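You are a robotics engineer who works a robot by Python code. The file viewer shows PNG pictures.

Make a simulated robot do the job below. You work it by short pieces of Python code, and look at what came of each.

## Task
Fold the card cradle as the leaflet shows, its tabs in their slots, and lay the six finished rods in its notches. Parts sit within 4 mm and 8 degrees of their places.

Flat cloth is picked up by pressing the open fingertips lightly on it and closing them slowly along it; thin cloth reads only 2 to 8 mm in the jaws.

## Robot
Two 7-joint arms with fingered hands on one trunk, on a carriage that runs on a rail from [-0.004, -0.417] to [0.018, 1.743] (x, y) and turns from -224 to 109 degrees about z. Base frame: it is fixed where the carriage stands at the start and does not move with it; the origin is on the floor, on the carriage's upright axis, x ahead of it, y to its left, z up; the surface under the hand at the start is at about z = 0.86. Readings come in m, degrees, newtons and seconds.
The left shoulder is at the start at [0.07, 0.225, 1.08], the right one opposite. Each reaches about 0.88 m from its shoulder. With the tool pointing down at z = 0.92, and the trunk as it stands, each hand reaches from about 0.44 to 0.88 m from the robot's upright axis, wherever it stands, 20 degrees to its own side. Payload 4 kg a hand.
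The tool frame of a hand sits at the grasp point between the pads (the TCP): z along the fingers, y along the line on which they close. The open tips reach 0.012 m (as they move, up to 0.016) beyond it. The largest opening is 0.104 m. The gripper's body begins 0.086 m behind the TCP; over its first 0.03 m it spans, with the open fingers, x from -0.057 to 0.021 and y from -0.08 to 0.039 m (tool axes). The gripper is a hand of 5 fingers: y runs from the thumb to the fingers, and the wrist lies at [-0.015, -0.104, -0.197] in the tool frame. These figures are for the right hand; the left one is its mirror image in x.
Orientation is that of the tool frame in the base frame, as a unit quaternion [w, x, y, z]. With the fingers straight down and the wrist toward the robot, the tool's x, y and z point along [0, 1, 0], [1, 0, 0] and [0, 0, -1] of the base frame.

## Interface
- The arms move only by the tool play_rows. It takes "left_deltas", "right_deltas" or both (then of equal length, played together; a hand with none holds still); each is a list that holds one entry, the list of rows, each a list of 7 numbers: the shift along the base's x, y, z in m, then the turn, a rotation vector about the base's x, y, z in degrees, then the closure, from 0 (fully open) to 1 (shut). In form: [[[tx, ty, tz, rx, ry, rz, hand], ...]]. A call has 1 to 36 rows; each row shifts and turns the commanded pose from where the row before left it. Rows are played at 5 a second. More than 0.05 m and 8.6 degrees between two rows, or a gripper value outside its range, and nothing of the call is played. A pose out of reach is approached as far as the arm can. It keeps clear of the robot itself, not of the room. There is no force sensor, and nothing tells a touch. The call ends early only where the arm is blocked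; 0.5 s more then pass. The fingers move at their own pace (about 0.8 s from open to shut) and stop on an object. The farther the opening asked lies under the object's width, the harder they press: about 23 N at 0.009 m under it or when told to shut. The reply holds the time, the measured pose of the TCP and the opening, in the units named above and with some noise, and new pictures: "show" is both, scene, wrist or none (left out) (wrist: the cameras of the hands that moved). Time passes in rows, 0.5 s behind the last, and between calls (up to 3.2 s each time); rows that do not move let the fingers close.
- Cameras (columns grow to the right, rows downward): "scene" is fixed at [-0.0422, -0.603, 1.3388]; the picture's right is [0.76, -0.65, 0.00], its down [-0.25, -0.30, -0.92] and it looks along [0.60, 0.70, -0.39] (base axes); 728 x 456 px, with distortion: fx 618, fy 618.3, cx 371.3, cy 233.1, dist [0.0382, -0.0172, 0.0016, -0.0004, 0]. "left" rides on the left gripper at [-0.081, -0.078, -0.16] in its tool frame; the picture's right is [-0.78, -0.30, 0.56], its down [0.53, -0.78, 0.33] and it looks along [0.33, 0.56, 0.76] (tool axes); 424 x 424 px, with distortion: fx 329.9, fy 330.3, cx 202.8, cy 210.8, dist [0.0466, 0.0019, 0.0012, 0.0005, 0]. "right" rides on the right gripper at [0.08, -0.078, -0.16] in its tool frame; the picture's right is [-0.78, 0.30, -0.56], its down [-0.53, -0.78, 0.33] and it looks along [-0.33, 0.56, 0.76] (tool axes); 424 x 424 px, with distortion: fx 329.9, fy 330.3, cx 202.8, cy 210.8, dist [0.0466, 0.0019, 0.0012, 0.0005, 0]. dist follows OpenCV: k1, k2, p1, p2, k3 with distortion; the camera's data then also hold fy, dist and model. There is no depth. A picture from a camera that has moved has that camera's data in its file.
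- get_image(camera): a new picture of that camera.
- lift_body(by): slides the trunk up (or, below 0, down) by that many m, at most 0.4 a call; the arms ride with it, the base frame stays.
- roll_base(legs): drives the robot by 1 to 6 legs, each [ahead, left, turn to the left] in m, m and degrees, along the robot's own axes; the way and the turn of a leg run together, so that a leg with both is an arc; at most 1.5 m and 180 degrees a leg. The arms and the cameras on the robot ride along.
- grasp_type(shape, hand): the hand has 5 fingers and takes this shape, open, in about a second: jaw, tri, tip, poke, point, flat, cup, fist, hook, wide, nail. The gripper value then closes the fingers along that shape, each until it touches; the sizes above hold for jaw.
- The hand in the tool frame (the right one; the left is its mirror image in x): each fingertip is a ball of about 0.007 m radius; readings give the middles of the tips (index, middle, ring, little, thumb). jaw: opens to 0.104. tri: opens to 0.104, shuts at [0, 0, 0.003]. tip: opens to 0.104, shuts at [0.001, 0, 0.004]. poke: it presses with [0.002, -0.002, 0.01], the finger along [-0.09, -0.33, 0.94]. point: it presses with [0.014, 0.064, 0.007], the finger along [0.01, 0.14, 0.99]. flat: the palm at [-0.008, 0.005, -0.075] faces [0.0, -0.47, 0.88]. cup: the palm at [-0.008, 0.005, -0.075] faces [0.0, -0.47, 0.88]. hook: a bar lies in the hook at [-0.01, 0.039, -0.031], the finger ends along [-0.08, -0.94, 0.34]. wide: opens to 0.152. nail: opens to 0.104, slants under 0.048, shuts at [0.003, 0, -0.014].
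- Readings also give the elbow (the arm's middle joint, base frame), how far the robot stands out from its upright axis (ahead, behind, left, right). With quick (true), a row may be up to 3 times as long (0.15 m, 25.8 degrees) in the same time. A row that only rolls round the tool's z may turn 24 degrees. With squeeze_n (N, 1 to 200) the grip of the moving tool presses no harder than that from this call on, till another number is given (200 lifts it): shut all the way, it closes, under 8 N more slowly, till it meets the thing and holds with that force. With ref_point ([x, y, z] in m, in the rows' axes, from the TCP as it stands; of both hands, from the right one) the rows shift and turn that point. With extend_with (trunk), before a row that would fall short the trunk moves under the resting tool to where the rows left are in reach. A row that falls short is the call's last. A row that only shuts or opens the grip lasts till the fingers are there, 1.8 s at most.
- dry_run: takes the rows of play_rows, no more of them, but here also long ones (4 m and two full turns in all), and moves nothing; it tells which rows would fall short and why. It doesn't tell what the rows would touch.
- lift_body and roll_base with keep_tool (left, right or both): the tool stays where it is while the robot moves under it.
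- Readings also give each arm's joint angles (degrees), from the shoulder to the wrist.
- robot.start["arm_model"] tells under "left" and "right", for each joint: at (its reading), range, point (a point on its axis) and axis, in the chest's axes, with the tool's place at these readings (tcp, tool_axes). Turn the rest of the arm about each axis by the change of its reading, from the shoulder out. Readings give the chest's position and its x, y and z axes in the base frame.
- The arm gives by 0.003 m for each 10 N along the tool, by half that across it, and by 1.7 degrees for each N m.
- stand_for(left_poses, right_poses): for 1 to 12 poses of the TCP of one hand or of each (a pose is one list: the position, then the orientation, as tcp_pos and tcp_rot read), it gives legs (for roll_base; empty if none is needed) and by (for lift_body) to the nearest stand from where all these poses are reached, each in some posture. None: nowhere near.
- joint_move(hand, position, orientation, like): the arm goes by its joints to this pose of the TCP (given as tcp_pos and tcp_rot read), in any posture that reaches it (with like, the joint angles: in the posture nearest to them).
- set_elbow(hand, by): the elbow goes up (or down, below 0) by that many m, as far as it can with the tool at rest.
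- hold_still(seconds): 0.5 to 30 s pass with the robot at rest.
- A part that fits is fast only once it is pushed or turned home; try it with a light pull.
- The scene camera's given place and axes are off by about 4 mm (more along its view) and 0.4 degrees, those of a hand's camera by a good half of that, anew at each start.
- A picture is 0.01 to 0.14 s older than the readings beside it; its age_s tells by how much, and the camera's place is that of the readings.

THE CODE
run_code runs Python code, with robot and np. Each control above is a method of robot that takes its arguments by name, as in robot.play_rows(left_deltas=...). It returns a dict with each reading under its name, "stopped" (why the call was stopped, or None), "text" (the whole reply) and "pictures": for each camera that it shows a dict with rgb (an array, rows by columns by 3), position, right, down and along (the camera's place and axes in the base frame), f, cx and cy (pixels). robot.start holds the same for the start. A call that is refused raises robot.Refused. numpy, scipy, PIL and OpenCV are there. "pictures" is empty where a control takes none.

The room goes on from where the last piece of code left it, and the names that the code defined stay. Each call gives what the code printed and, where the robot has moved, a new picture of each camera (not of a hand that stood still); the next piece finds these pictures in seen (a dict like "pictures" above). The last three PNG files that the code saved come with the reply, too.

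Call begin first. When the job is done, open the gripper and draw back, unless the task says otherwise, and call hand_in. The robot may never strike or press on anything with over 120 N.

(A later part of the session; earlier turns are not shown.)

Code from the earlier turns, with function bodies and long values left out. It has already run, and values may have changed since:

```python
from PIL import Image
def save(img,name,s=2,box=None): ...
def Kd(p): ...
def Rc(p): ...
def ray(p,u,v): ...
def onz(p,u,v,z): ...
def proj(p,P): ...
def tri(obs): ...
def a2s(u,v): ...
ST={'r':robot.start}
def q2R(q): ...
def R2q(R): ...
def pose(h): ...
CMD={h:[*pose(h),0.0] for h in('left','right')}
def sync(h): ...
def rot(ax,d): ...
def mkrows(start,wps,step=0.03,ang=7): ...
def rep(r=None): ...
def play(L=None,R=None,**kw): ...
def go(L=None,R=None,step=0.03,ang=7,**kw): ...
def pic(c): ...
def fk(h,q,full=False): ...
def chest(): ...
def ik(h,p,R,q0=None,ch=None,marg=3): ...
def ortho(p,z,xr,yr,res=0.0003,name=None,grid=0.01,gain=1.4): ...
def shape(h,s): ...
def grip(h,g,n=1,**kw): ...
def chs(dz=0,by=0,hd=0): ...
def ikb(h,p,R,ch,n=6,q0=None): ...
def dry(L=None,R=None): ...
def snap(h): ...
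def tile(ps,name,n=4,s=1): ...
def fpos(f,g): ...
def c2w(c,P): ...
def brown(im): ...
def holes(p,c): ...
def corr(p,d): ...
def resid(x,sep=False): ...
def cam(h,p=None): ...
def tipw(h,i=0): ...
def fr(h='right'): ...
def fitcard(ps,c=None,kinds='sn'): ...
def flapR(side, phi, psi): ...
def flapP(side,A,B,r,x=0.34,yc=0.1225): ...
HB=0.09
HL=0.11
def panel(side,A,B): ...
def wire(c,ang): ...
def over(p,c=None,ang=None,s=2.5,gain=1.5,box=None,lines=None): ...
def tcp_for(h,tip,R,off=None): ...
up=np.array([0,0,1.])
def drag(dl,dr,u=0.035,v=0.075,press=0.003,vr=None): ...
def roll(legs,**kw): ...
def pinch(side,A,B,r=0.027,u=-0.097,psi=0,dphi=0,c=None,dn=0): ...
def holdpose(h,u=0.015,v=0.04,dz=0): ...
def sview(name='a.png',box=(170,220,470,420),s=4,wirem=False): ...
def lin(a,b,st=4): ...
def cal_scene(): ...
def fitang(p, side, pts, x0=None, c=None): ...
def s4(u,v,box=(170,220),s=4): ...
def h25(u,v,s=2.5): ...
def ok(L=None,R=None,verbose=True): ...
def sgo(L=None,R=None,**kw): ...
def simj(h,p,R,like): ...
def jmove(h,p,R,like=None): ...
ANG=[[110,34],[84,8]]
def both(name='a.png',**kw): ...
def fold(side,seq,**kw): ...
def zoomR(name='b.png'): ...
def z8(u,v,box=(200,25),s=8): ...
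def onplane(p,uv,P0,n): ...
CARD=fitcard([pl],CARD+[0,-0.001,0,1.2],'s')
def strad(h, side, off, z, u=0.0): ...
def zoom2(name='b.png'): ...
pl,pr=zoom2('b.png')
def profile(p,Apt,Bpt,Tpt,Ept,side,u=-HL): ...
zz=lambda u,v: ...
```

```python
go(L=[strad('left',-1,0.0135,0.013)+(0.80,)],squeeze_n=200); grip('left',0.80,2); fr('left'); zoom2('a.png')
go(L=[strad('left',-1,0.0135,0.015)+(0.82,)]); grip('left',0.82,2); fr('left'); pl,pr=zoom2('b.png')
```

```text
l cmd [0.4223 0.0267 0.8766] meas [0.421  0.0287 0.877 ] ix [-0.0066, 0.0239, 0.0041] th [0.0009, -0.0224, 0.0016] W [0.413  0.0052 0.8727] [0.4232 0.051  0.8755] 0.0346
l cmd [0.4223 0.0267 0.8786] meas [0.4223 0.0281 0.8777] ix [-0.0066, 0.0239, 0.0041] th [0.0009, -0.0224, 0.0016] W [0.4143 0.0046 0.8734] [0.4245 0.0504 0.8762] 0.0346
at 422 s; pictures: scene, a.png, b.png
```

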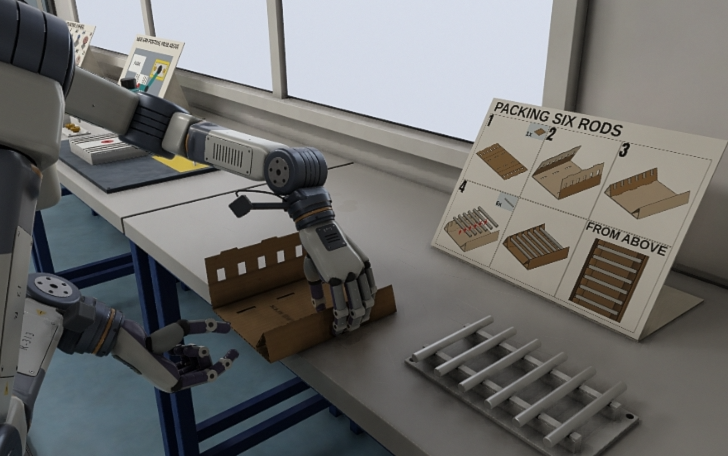

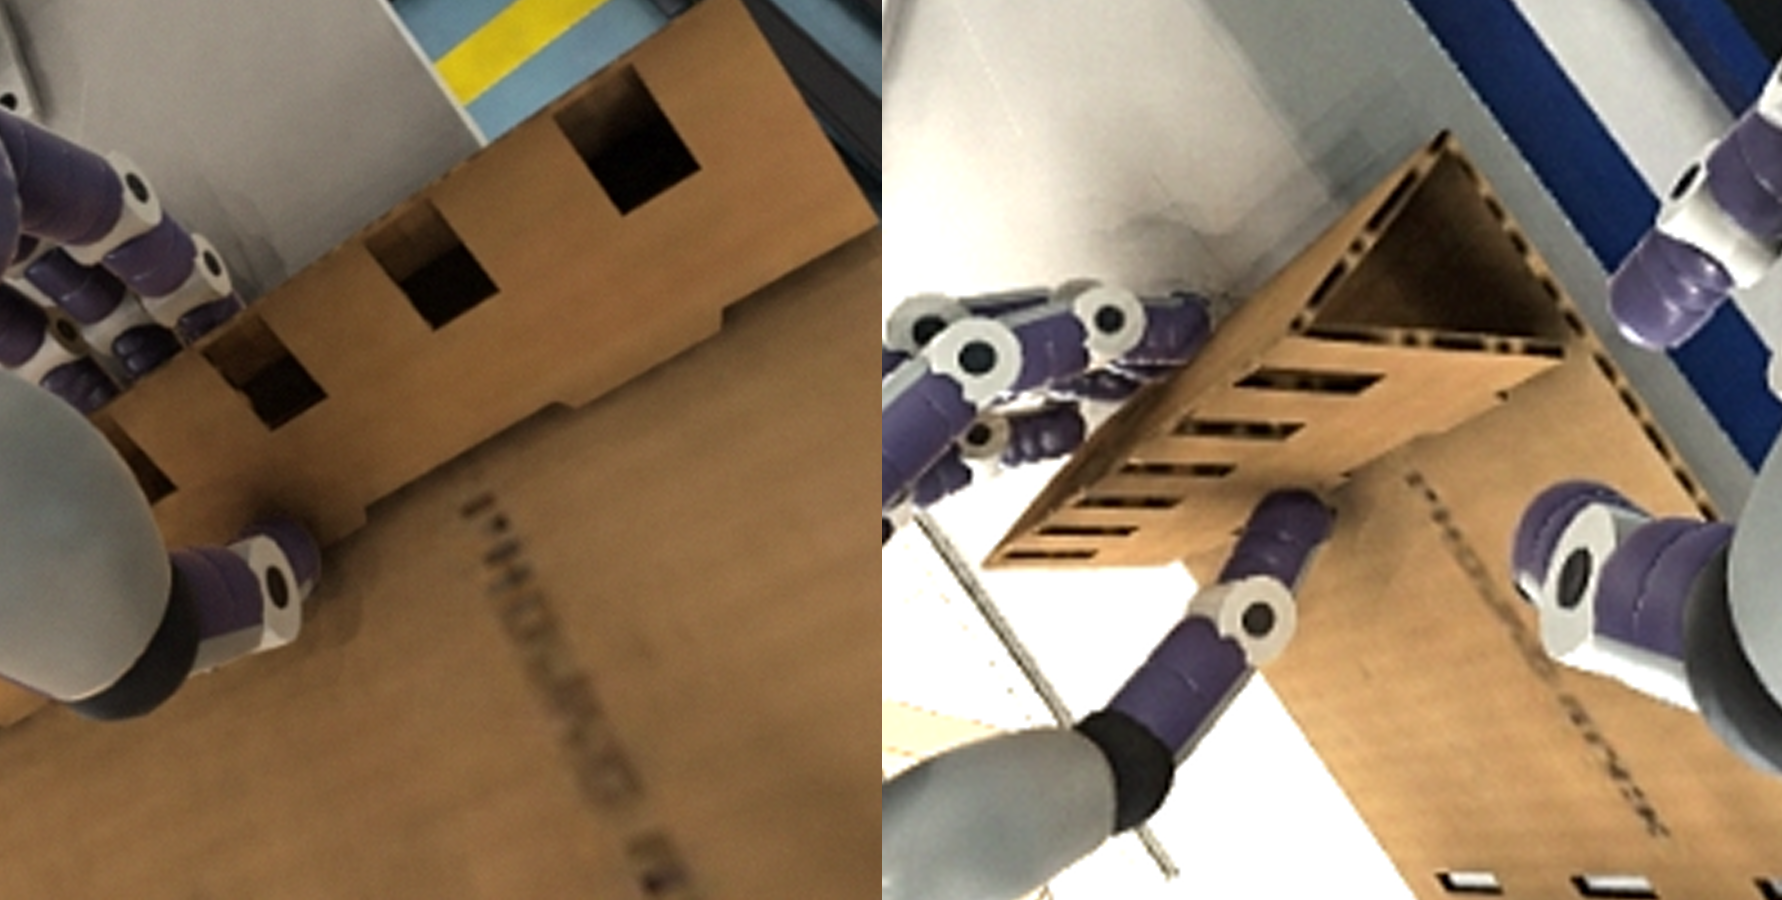

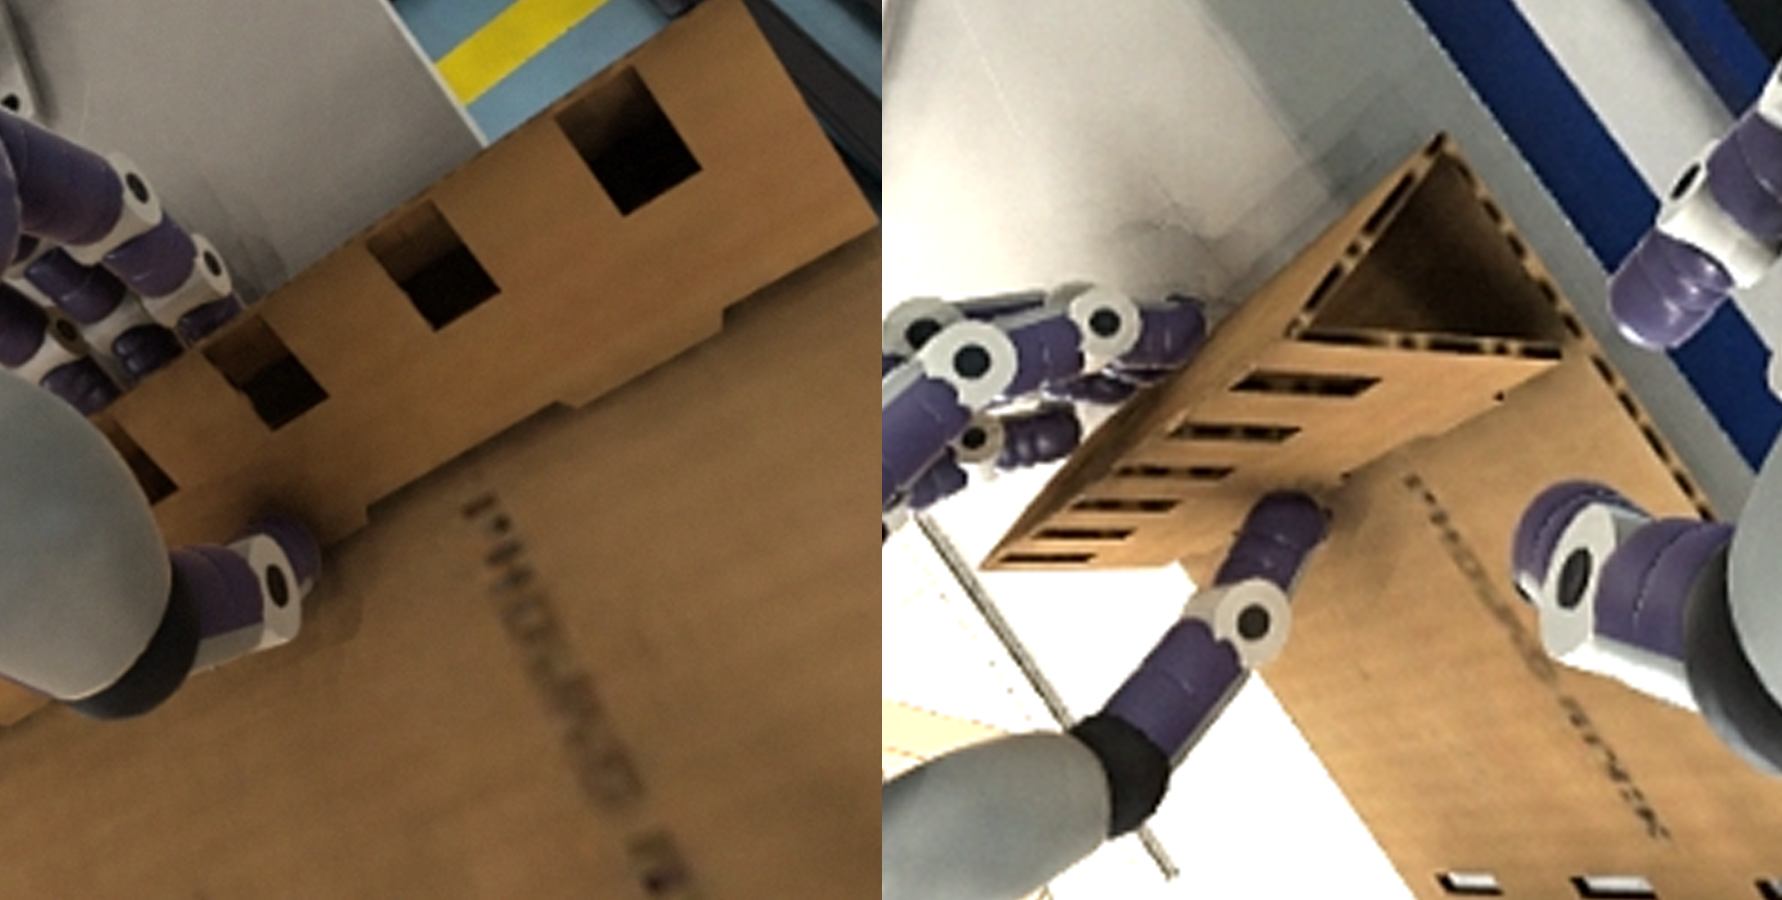

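```python
go(L=[strad('left',-1,0.0145,0.012)]); 
grip('left',0.64,2); fr('left'); zoom2('a.png')
grip('left',0.80,3); fr('left'); pl,pr=zoom2('b.png')
```

```text
l cmd [0.4223 0.0277 0.8756] meas [0.4206 0.0293 0.8746] ix [-0.0062, 0.0251, 0.0042] th [0.0008, -0.0236, 0.0023] W [0.413  0.0046 0.8702] [0.4227 0.0528 0.8724] 0.037
l cmd [0.4223 0.0277 0.8756] meas [0.4205 0.0294 0.8749] ix [-0.0066, 0.0236, 0.0031] th [0.0006, -0.0228, 0.0036] W [0.4126 0.0062 0.8716] [0.4224 0.0521 0.8714] 0.034
at 425 s; pictures: scene, a.png, b.png
```

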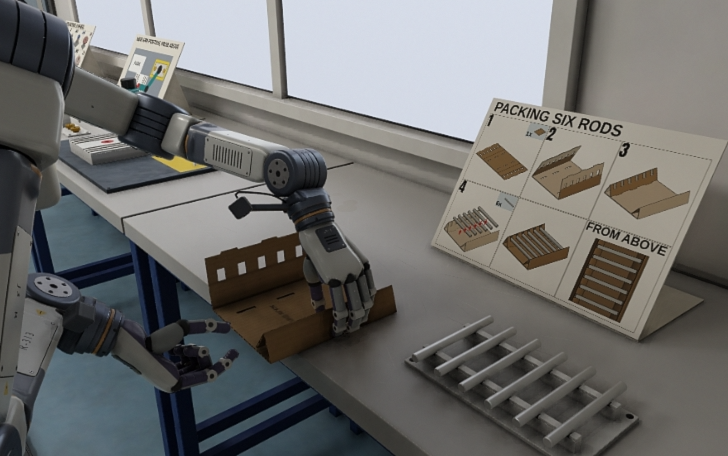

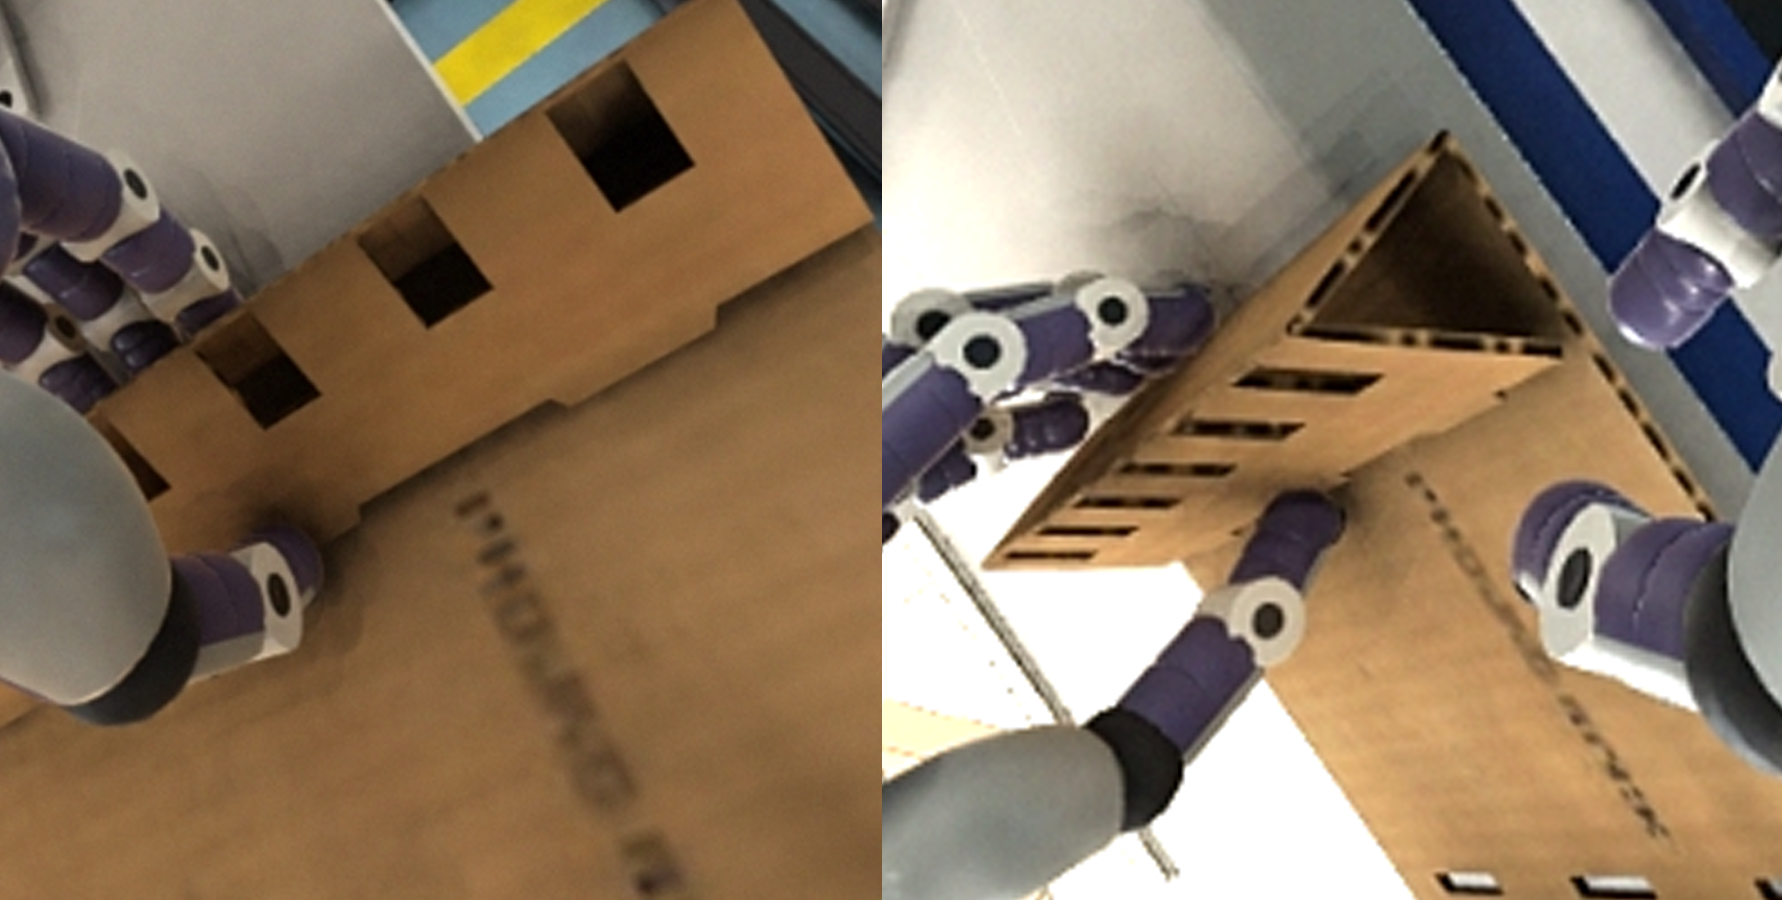

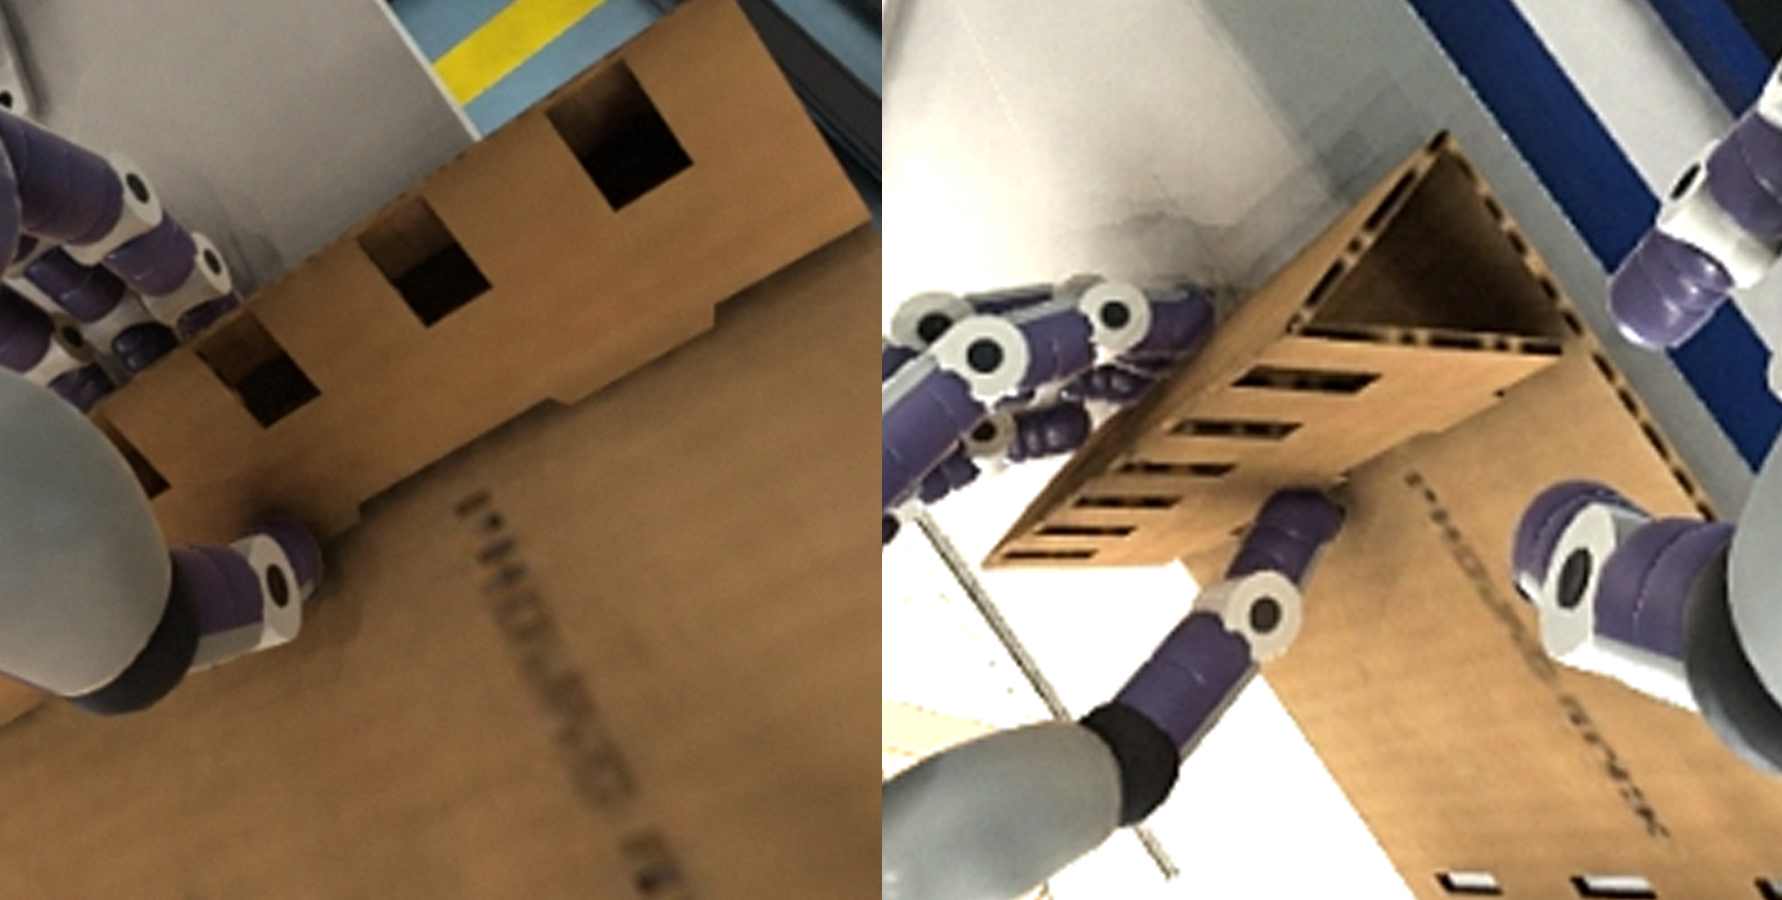

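```python
grip('left',0.56,2); fr('left'); zoom2('a.png')
grip('left',0.40,2); fr('left'); robot.hold_still(seconds=1); pl,pr=zoom2('b.png')
```

```text
l cmd [0.4223 0.0277 0.8756] meas [0.4205 0.0286 0.8744] ix [-0.0056, 0.0301, 0.0035] th [0.0001, -0.0321, 0.0026] W [ 0.4132 -0.0011  0.8707] [0.4225 0.0607 0.872 ] 0.0468
l cmd [0.4223 0.0277 0.8756] meas [0.4206 0.0287 0.8741] ix [-0.0055, 0.0375, 0.0037] th [-0.0004, -0.0404, 0.0025] W [ 0.4129 -0.0084  0.8702] [0.4225 0.0691 0.8718] 0.0616
at 428 s; pictures: scene, left, a.png, b.png
```

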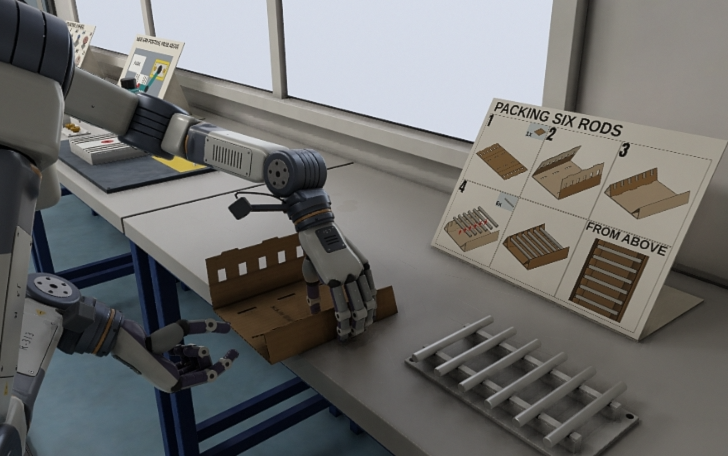

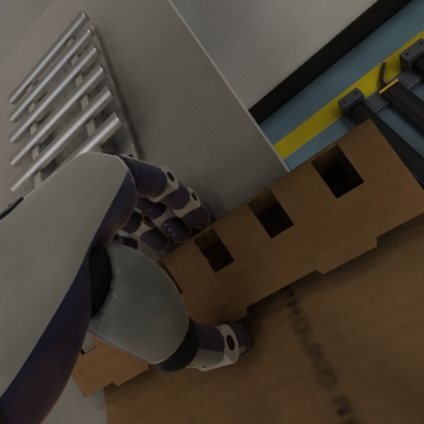

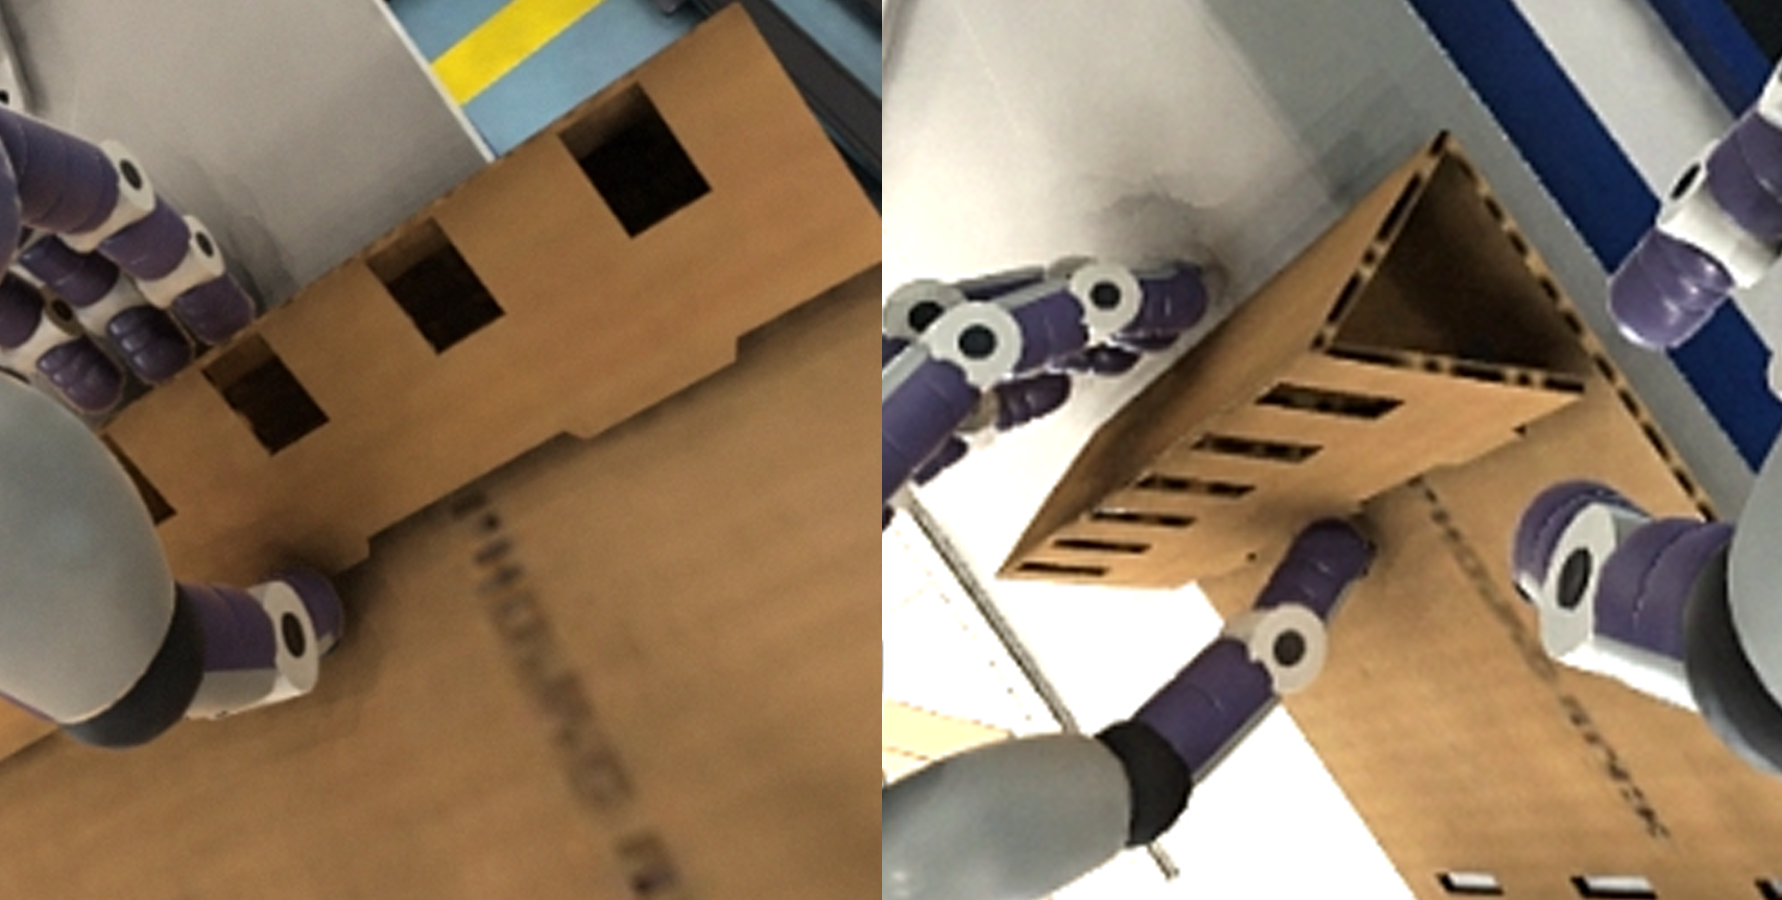

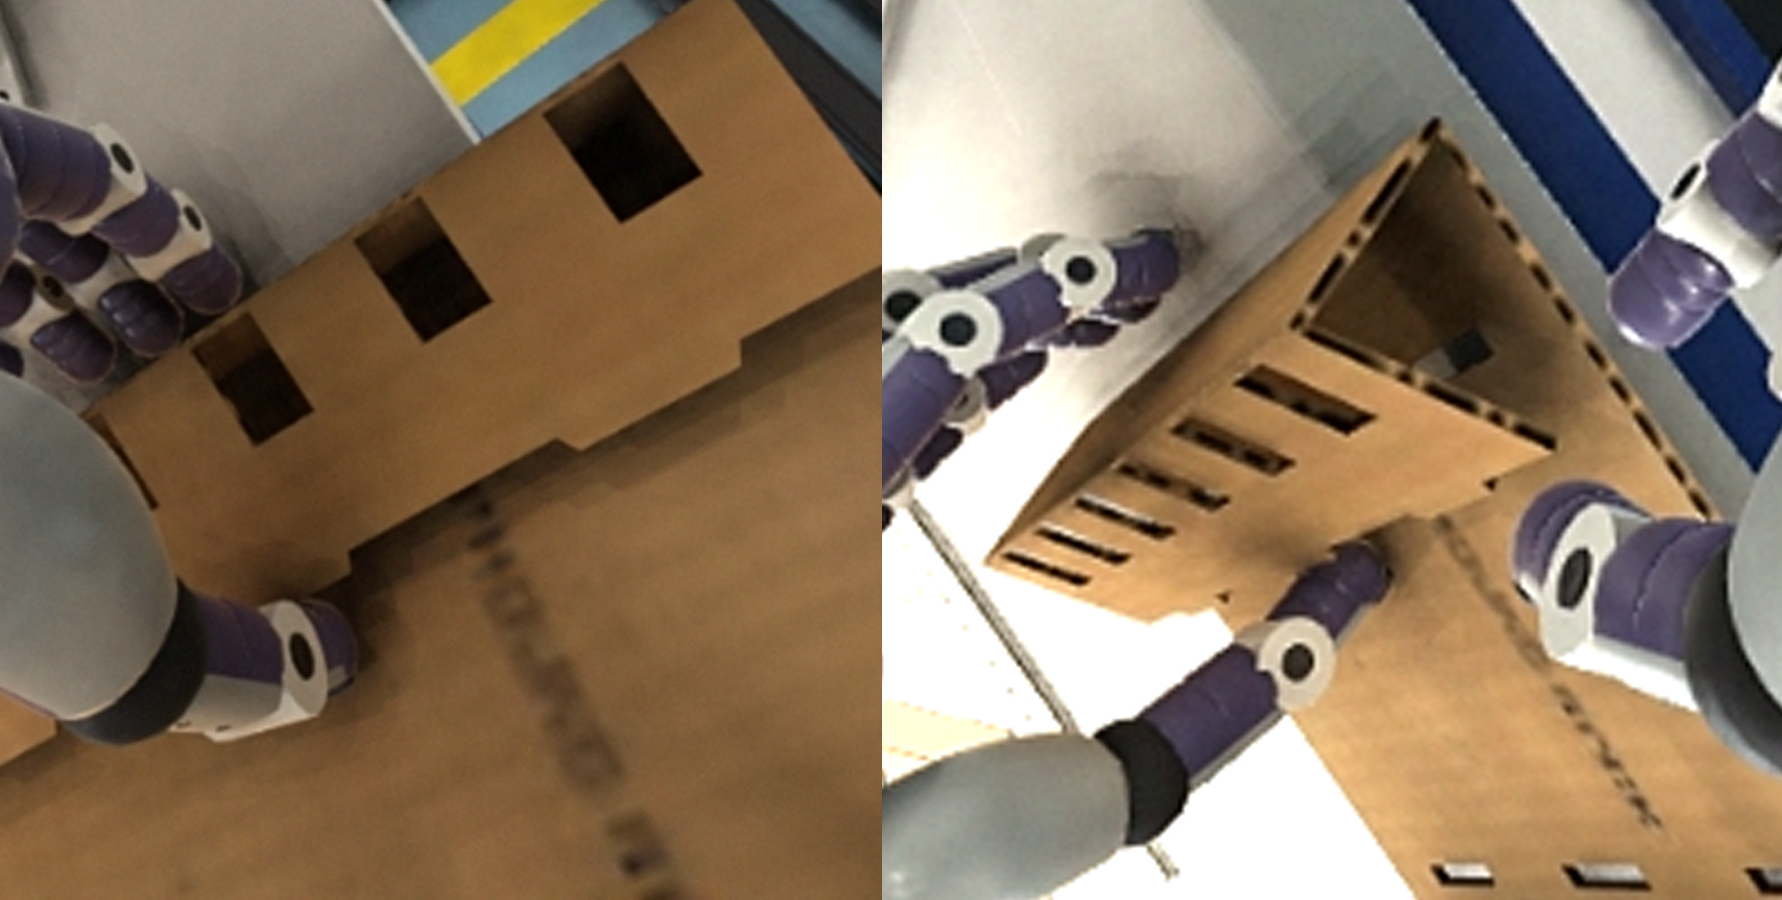

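```python
go(L=[strad('left',-1,0.017,0.038)],step=0.006); grip('left',0.58,2)
go(L=[strad('left',-1,0.0165,0.0115)],step=0.003); fr('left'); zoom2('a.png')
grip('left',1.0,1); grip('left',1.0,3); fr('left'); pl,pr=zoom2('b.png'); print(ST['r']['left_fingertips']); print(ST['r']['text'][-300:])
```

```text
l cmd [0.4224 0.0297 0.8751] meas [0.4207 0.0307 0.8752] ix [-0.0068, 0.0291, 0.0043] th [-0.0002, -0.0296, 0.0033] W [0.4122 0.0021 0.8707] [0.4222 0.0603 0.8721] 0.0443
l cmd [0.4224 0.0297 0.8751] meas [0.4207 0.0307 0.8753] ix [-0.0056, 0.024, 0.0039] th [-0.0001, -0.0234, 0.0035] W [0.4137 0.0071 0.8712] [0.422  0.0541 0.8719] 0.0352
[[-0.0056, 0.024, 0.0039], [0.0116, 0.0239, 0.0037], [0.028, 0.0234, 0.0004], [0.0433, 0.0217, -0.0117], [-0.0001, -0.0234, 0.0035]]
s allow a turn about the tool's z of: [60.0, -90.0]
trunk travel left (down, up): [-0.773, 0.167]
robot x, y, heading: [0.0035, 0.2321, -0.2]
stands out: [0.486, 0.228, 1.732, 0.87]
chest position: [0.0024, 0.2322, 1.2775]
chest axes: [[1.0, -0.0037, 0.0001], [0.0037, 1.0, 0.0], [-0.0001, 0.0, 1.0]]
at 435 s; pictures: scene, left, a.png, b.png
```

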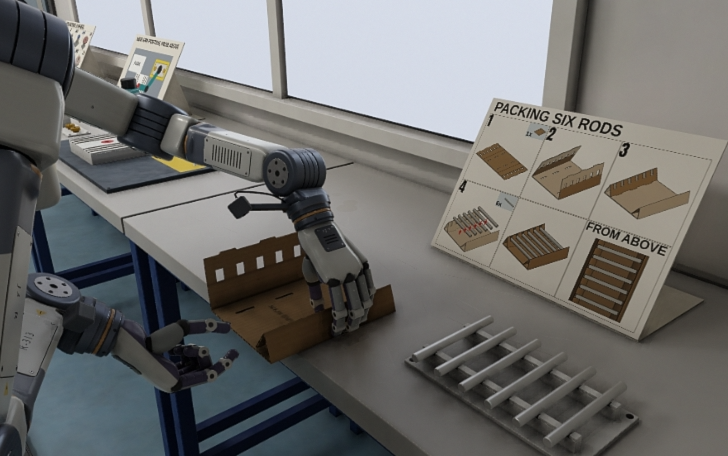

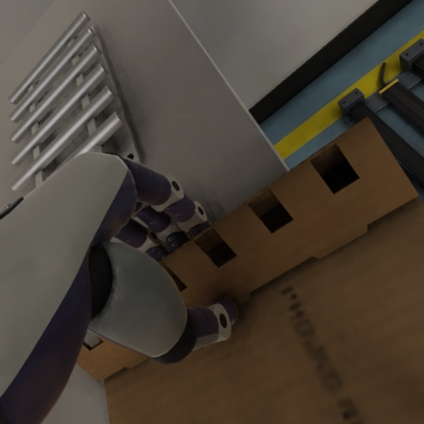

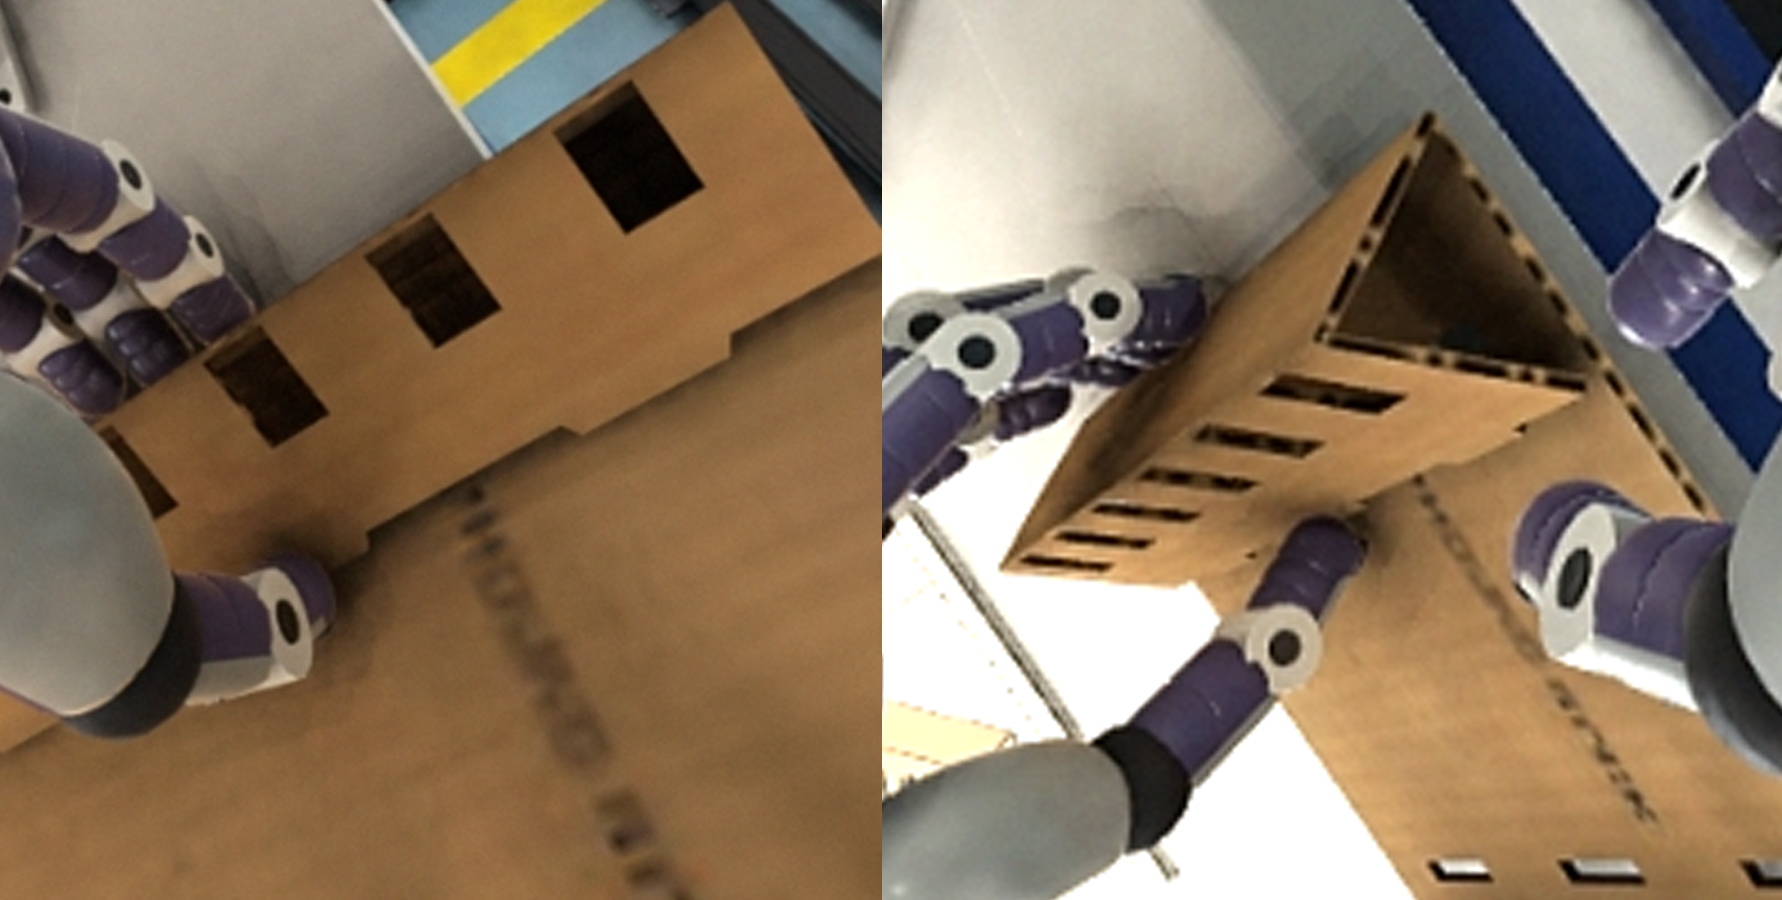

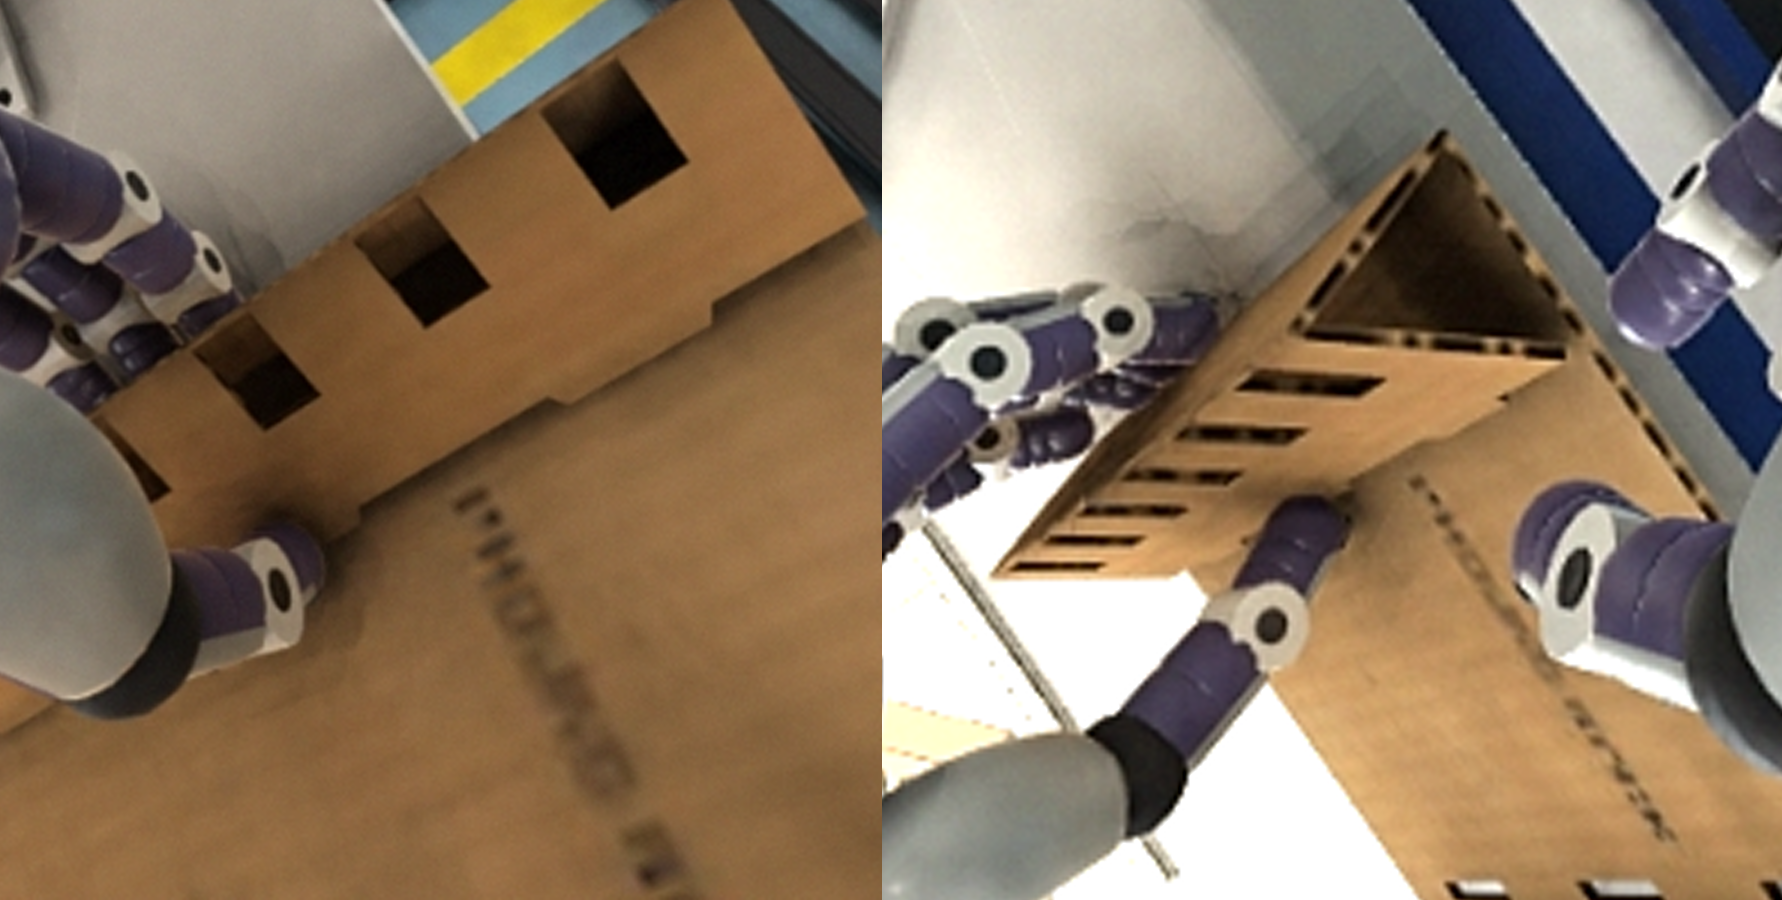

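```python
profile(pr,zz(1443,135),zz(1298,331),zz(1564,350),zz(1703,508),-1)
CARD=np.array([0.4225,0.1035,0.8636,-2.5])
def endsq(side,off,z,u=-0.097,psi=15):
    R=rot('z',CARD[3])*flapR(side,90,psi)
    return c2w(CARD,[u,side*(HB-off),z])-R.apply([0,0,0.0035]),R
p,R=endsq(-1,0.019,0.02,u=-0.155)
Rw=[(CMD['right'][0]+[-0.008,0,0.005],None),(p,R,0.5)]
print(p,ok(R=Rw+[endsq(-1,0.019,0.009)]))
sgo(R=Rw); rep(); ANG[0]=[107,127]
pl,pr=both()
```

```text
A at [0.3034 0.0141 0.8623] yaw -3.5 apex [12.7 38.7] tip [38.5  4.4] len 40.7 42.9 A,B 108.1 124.8
[0.2612 0.0395 0.8845] True
left [0.4207 0.0309 0.8756] err mm [-1.7  1.2  0.5] deg [ 0.5 -0.2 -0. ] w 0.0337 J [57.8, 1.1, -85.8, 80.1, 68.5, -52.4, -18.6]
right [0.2621 0.0384 0.8809] err mm [ 0.9 -1.1 -3.6] deg [ 0.6 -0.1  0.2] w 0.0516 J [-41.9, 63.0, -40.5, 125.5, -116.7, -36.3, 53.9]
t 438.9 stopped None
at 439 s; pictures: scene, right, a.png
```

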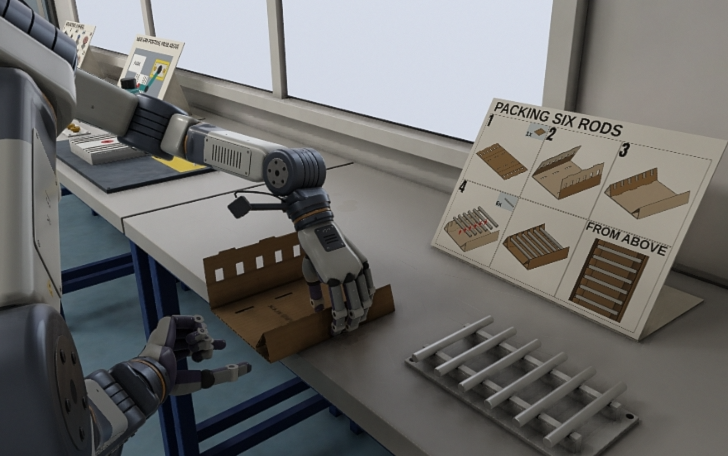

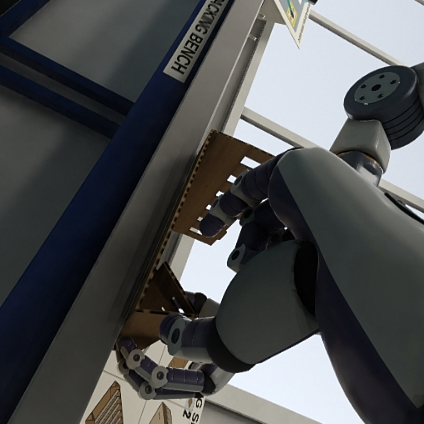

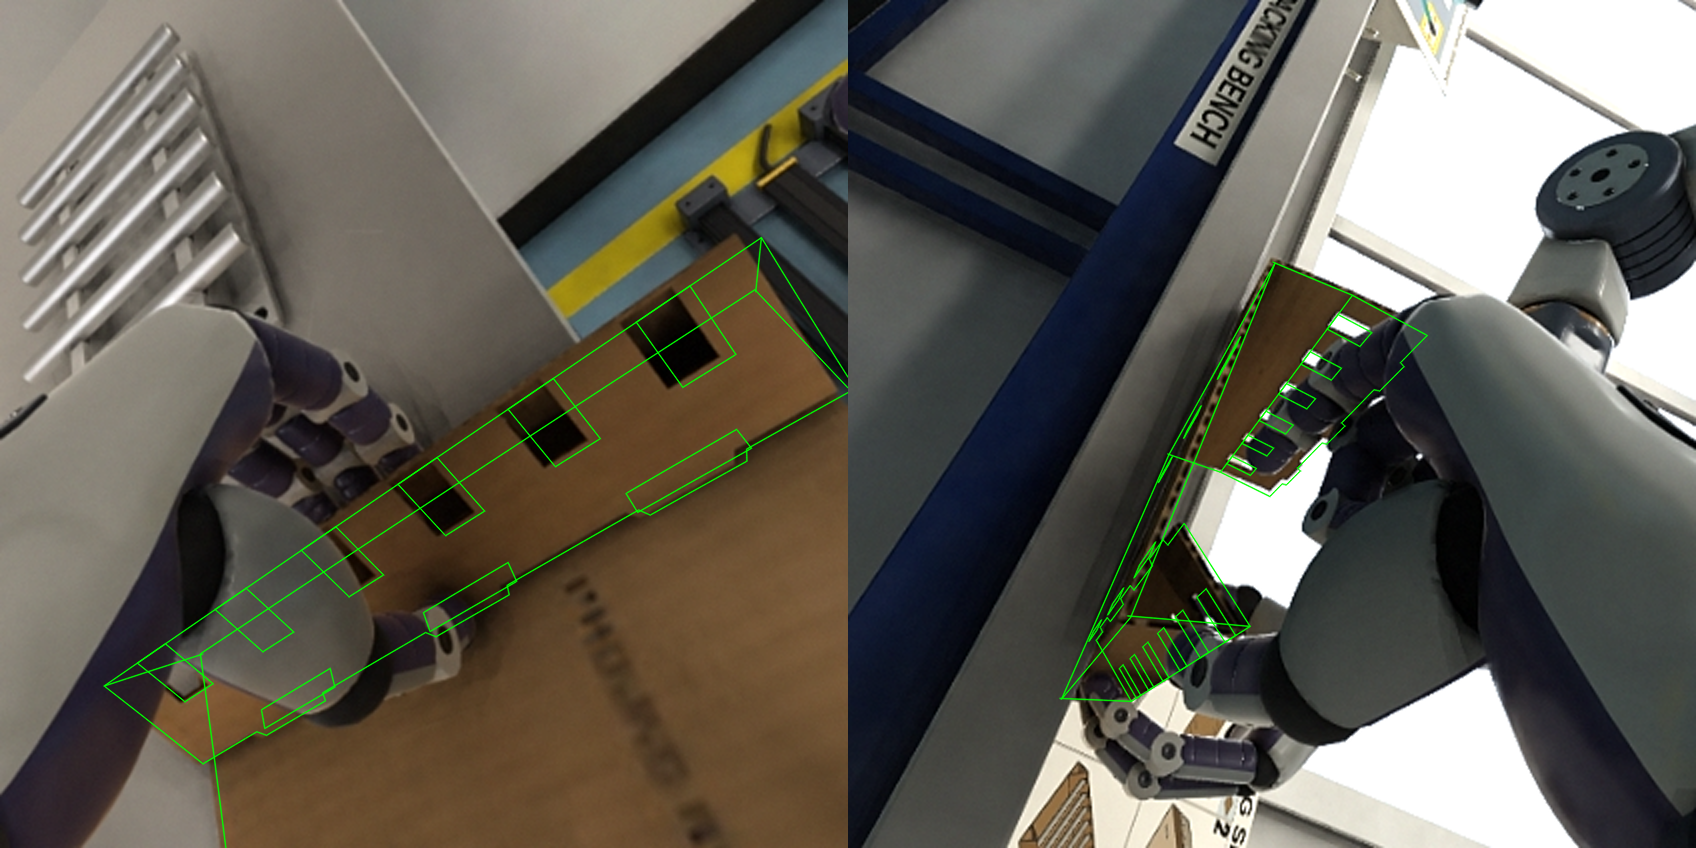

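```python
def zoom3(name='b.png'):
    pl,pr=cam('left'),cam('right')
    Image.fromarray(np.hstack([over(pl,s=4,gain=2,lines=[],box=(200,110,424,340)),over(pr,s=4,gain=2.5,lines=[],box=(80,150,290,380))])).save(name); return pl,pr
sgo(R=[endsq(-1,0.020,0.015,u=-0.095)],step=0.008); fr()
go(R=[endsq(-1,0.020,0.012,u=-0.095)]); fr()
pl,pr=zoom3()
```

```text
r cmd [0.3212 0.0379 0.8795] meas [0.3205 0.036  0.8765] ix [-0.0008, 0.0333, 0.0041] th [-0.0007, -0.0335, 0.0034] W [0.326  0.0691 0.8765] [0.3226 0.0024 0.876 ] 0.0516
r cmd [0.3212 0.0379 0.8765] meas [0.3215 0.0358 0.874 ] ix [-0.0008, 0.0333, 0.0041] th [-0.0007, -0.0335, 0.0034] W [0.327  0.0689 0.874 ] [0.3236 0.0022 0.8735] 0.0516
at 442 s; pictures: scene, right, b.png
```

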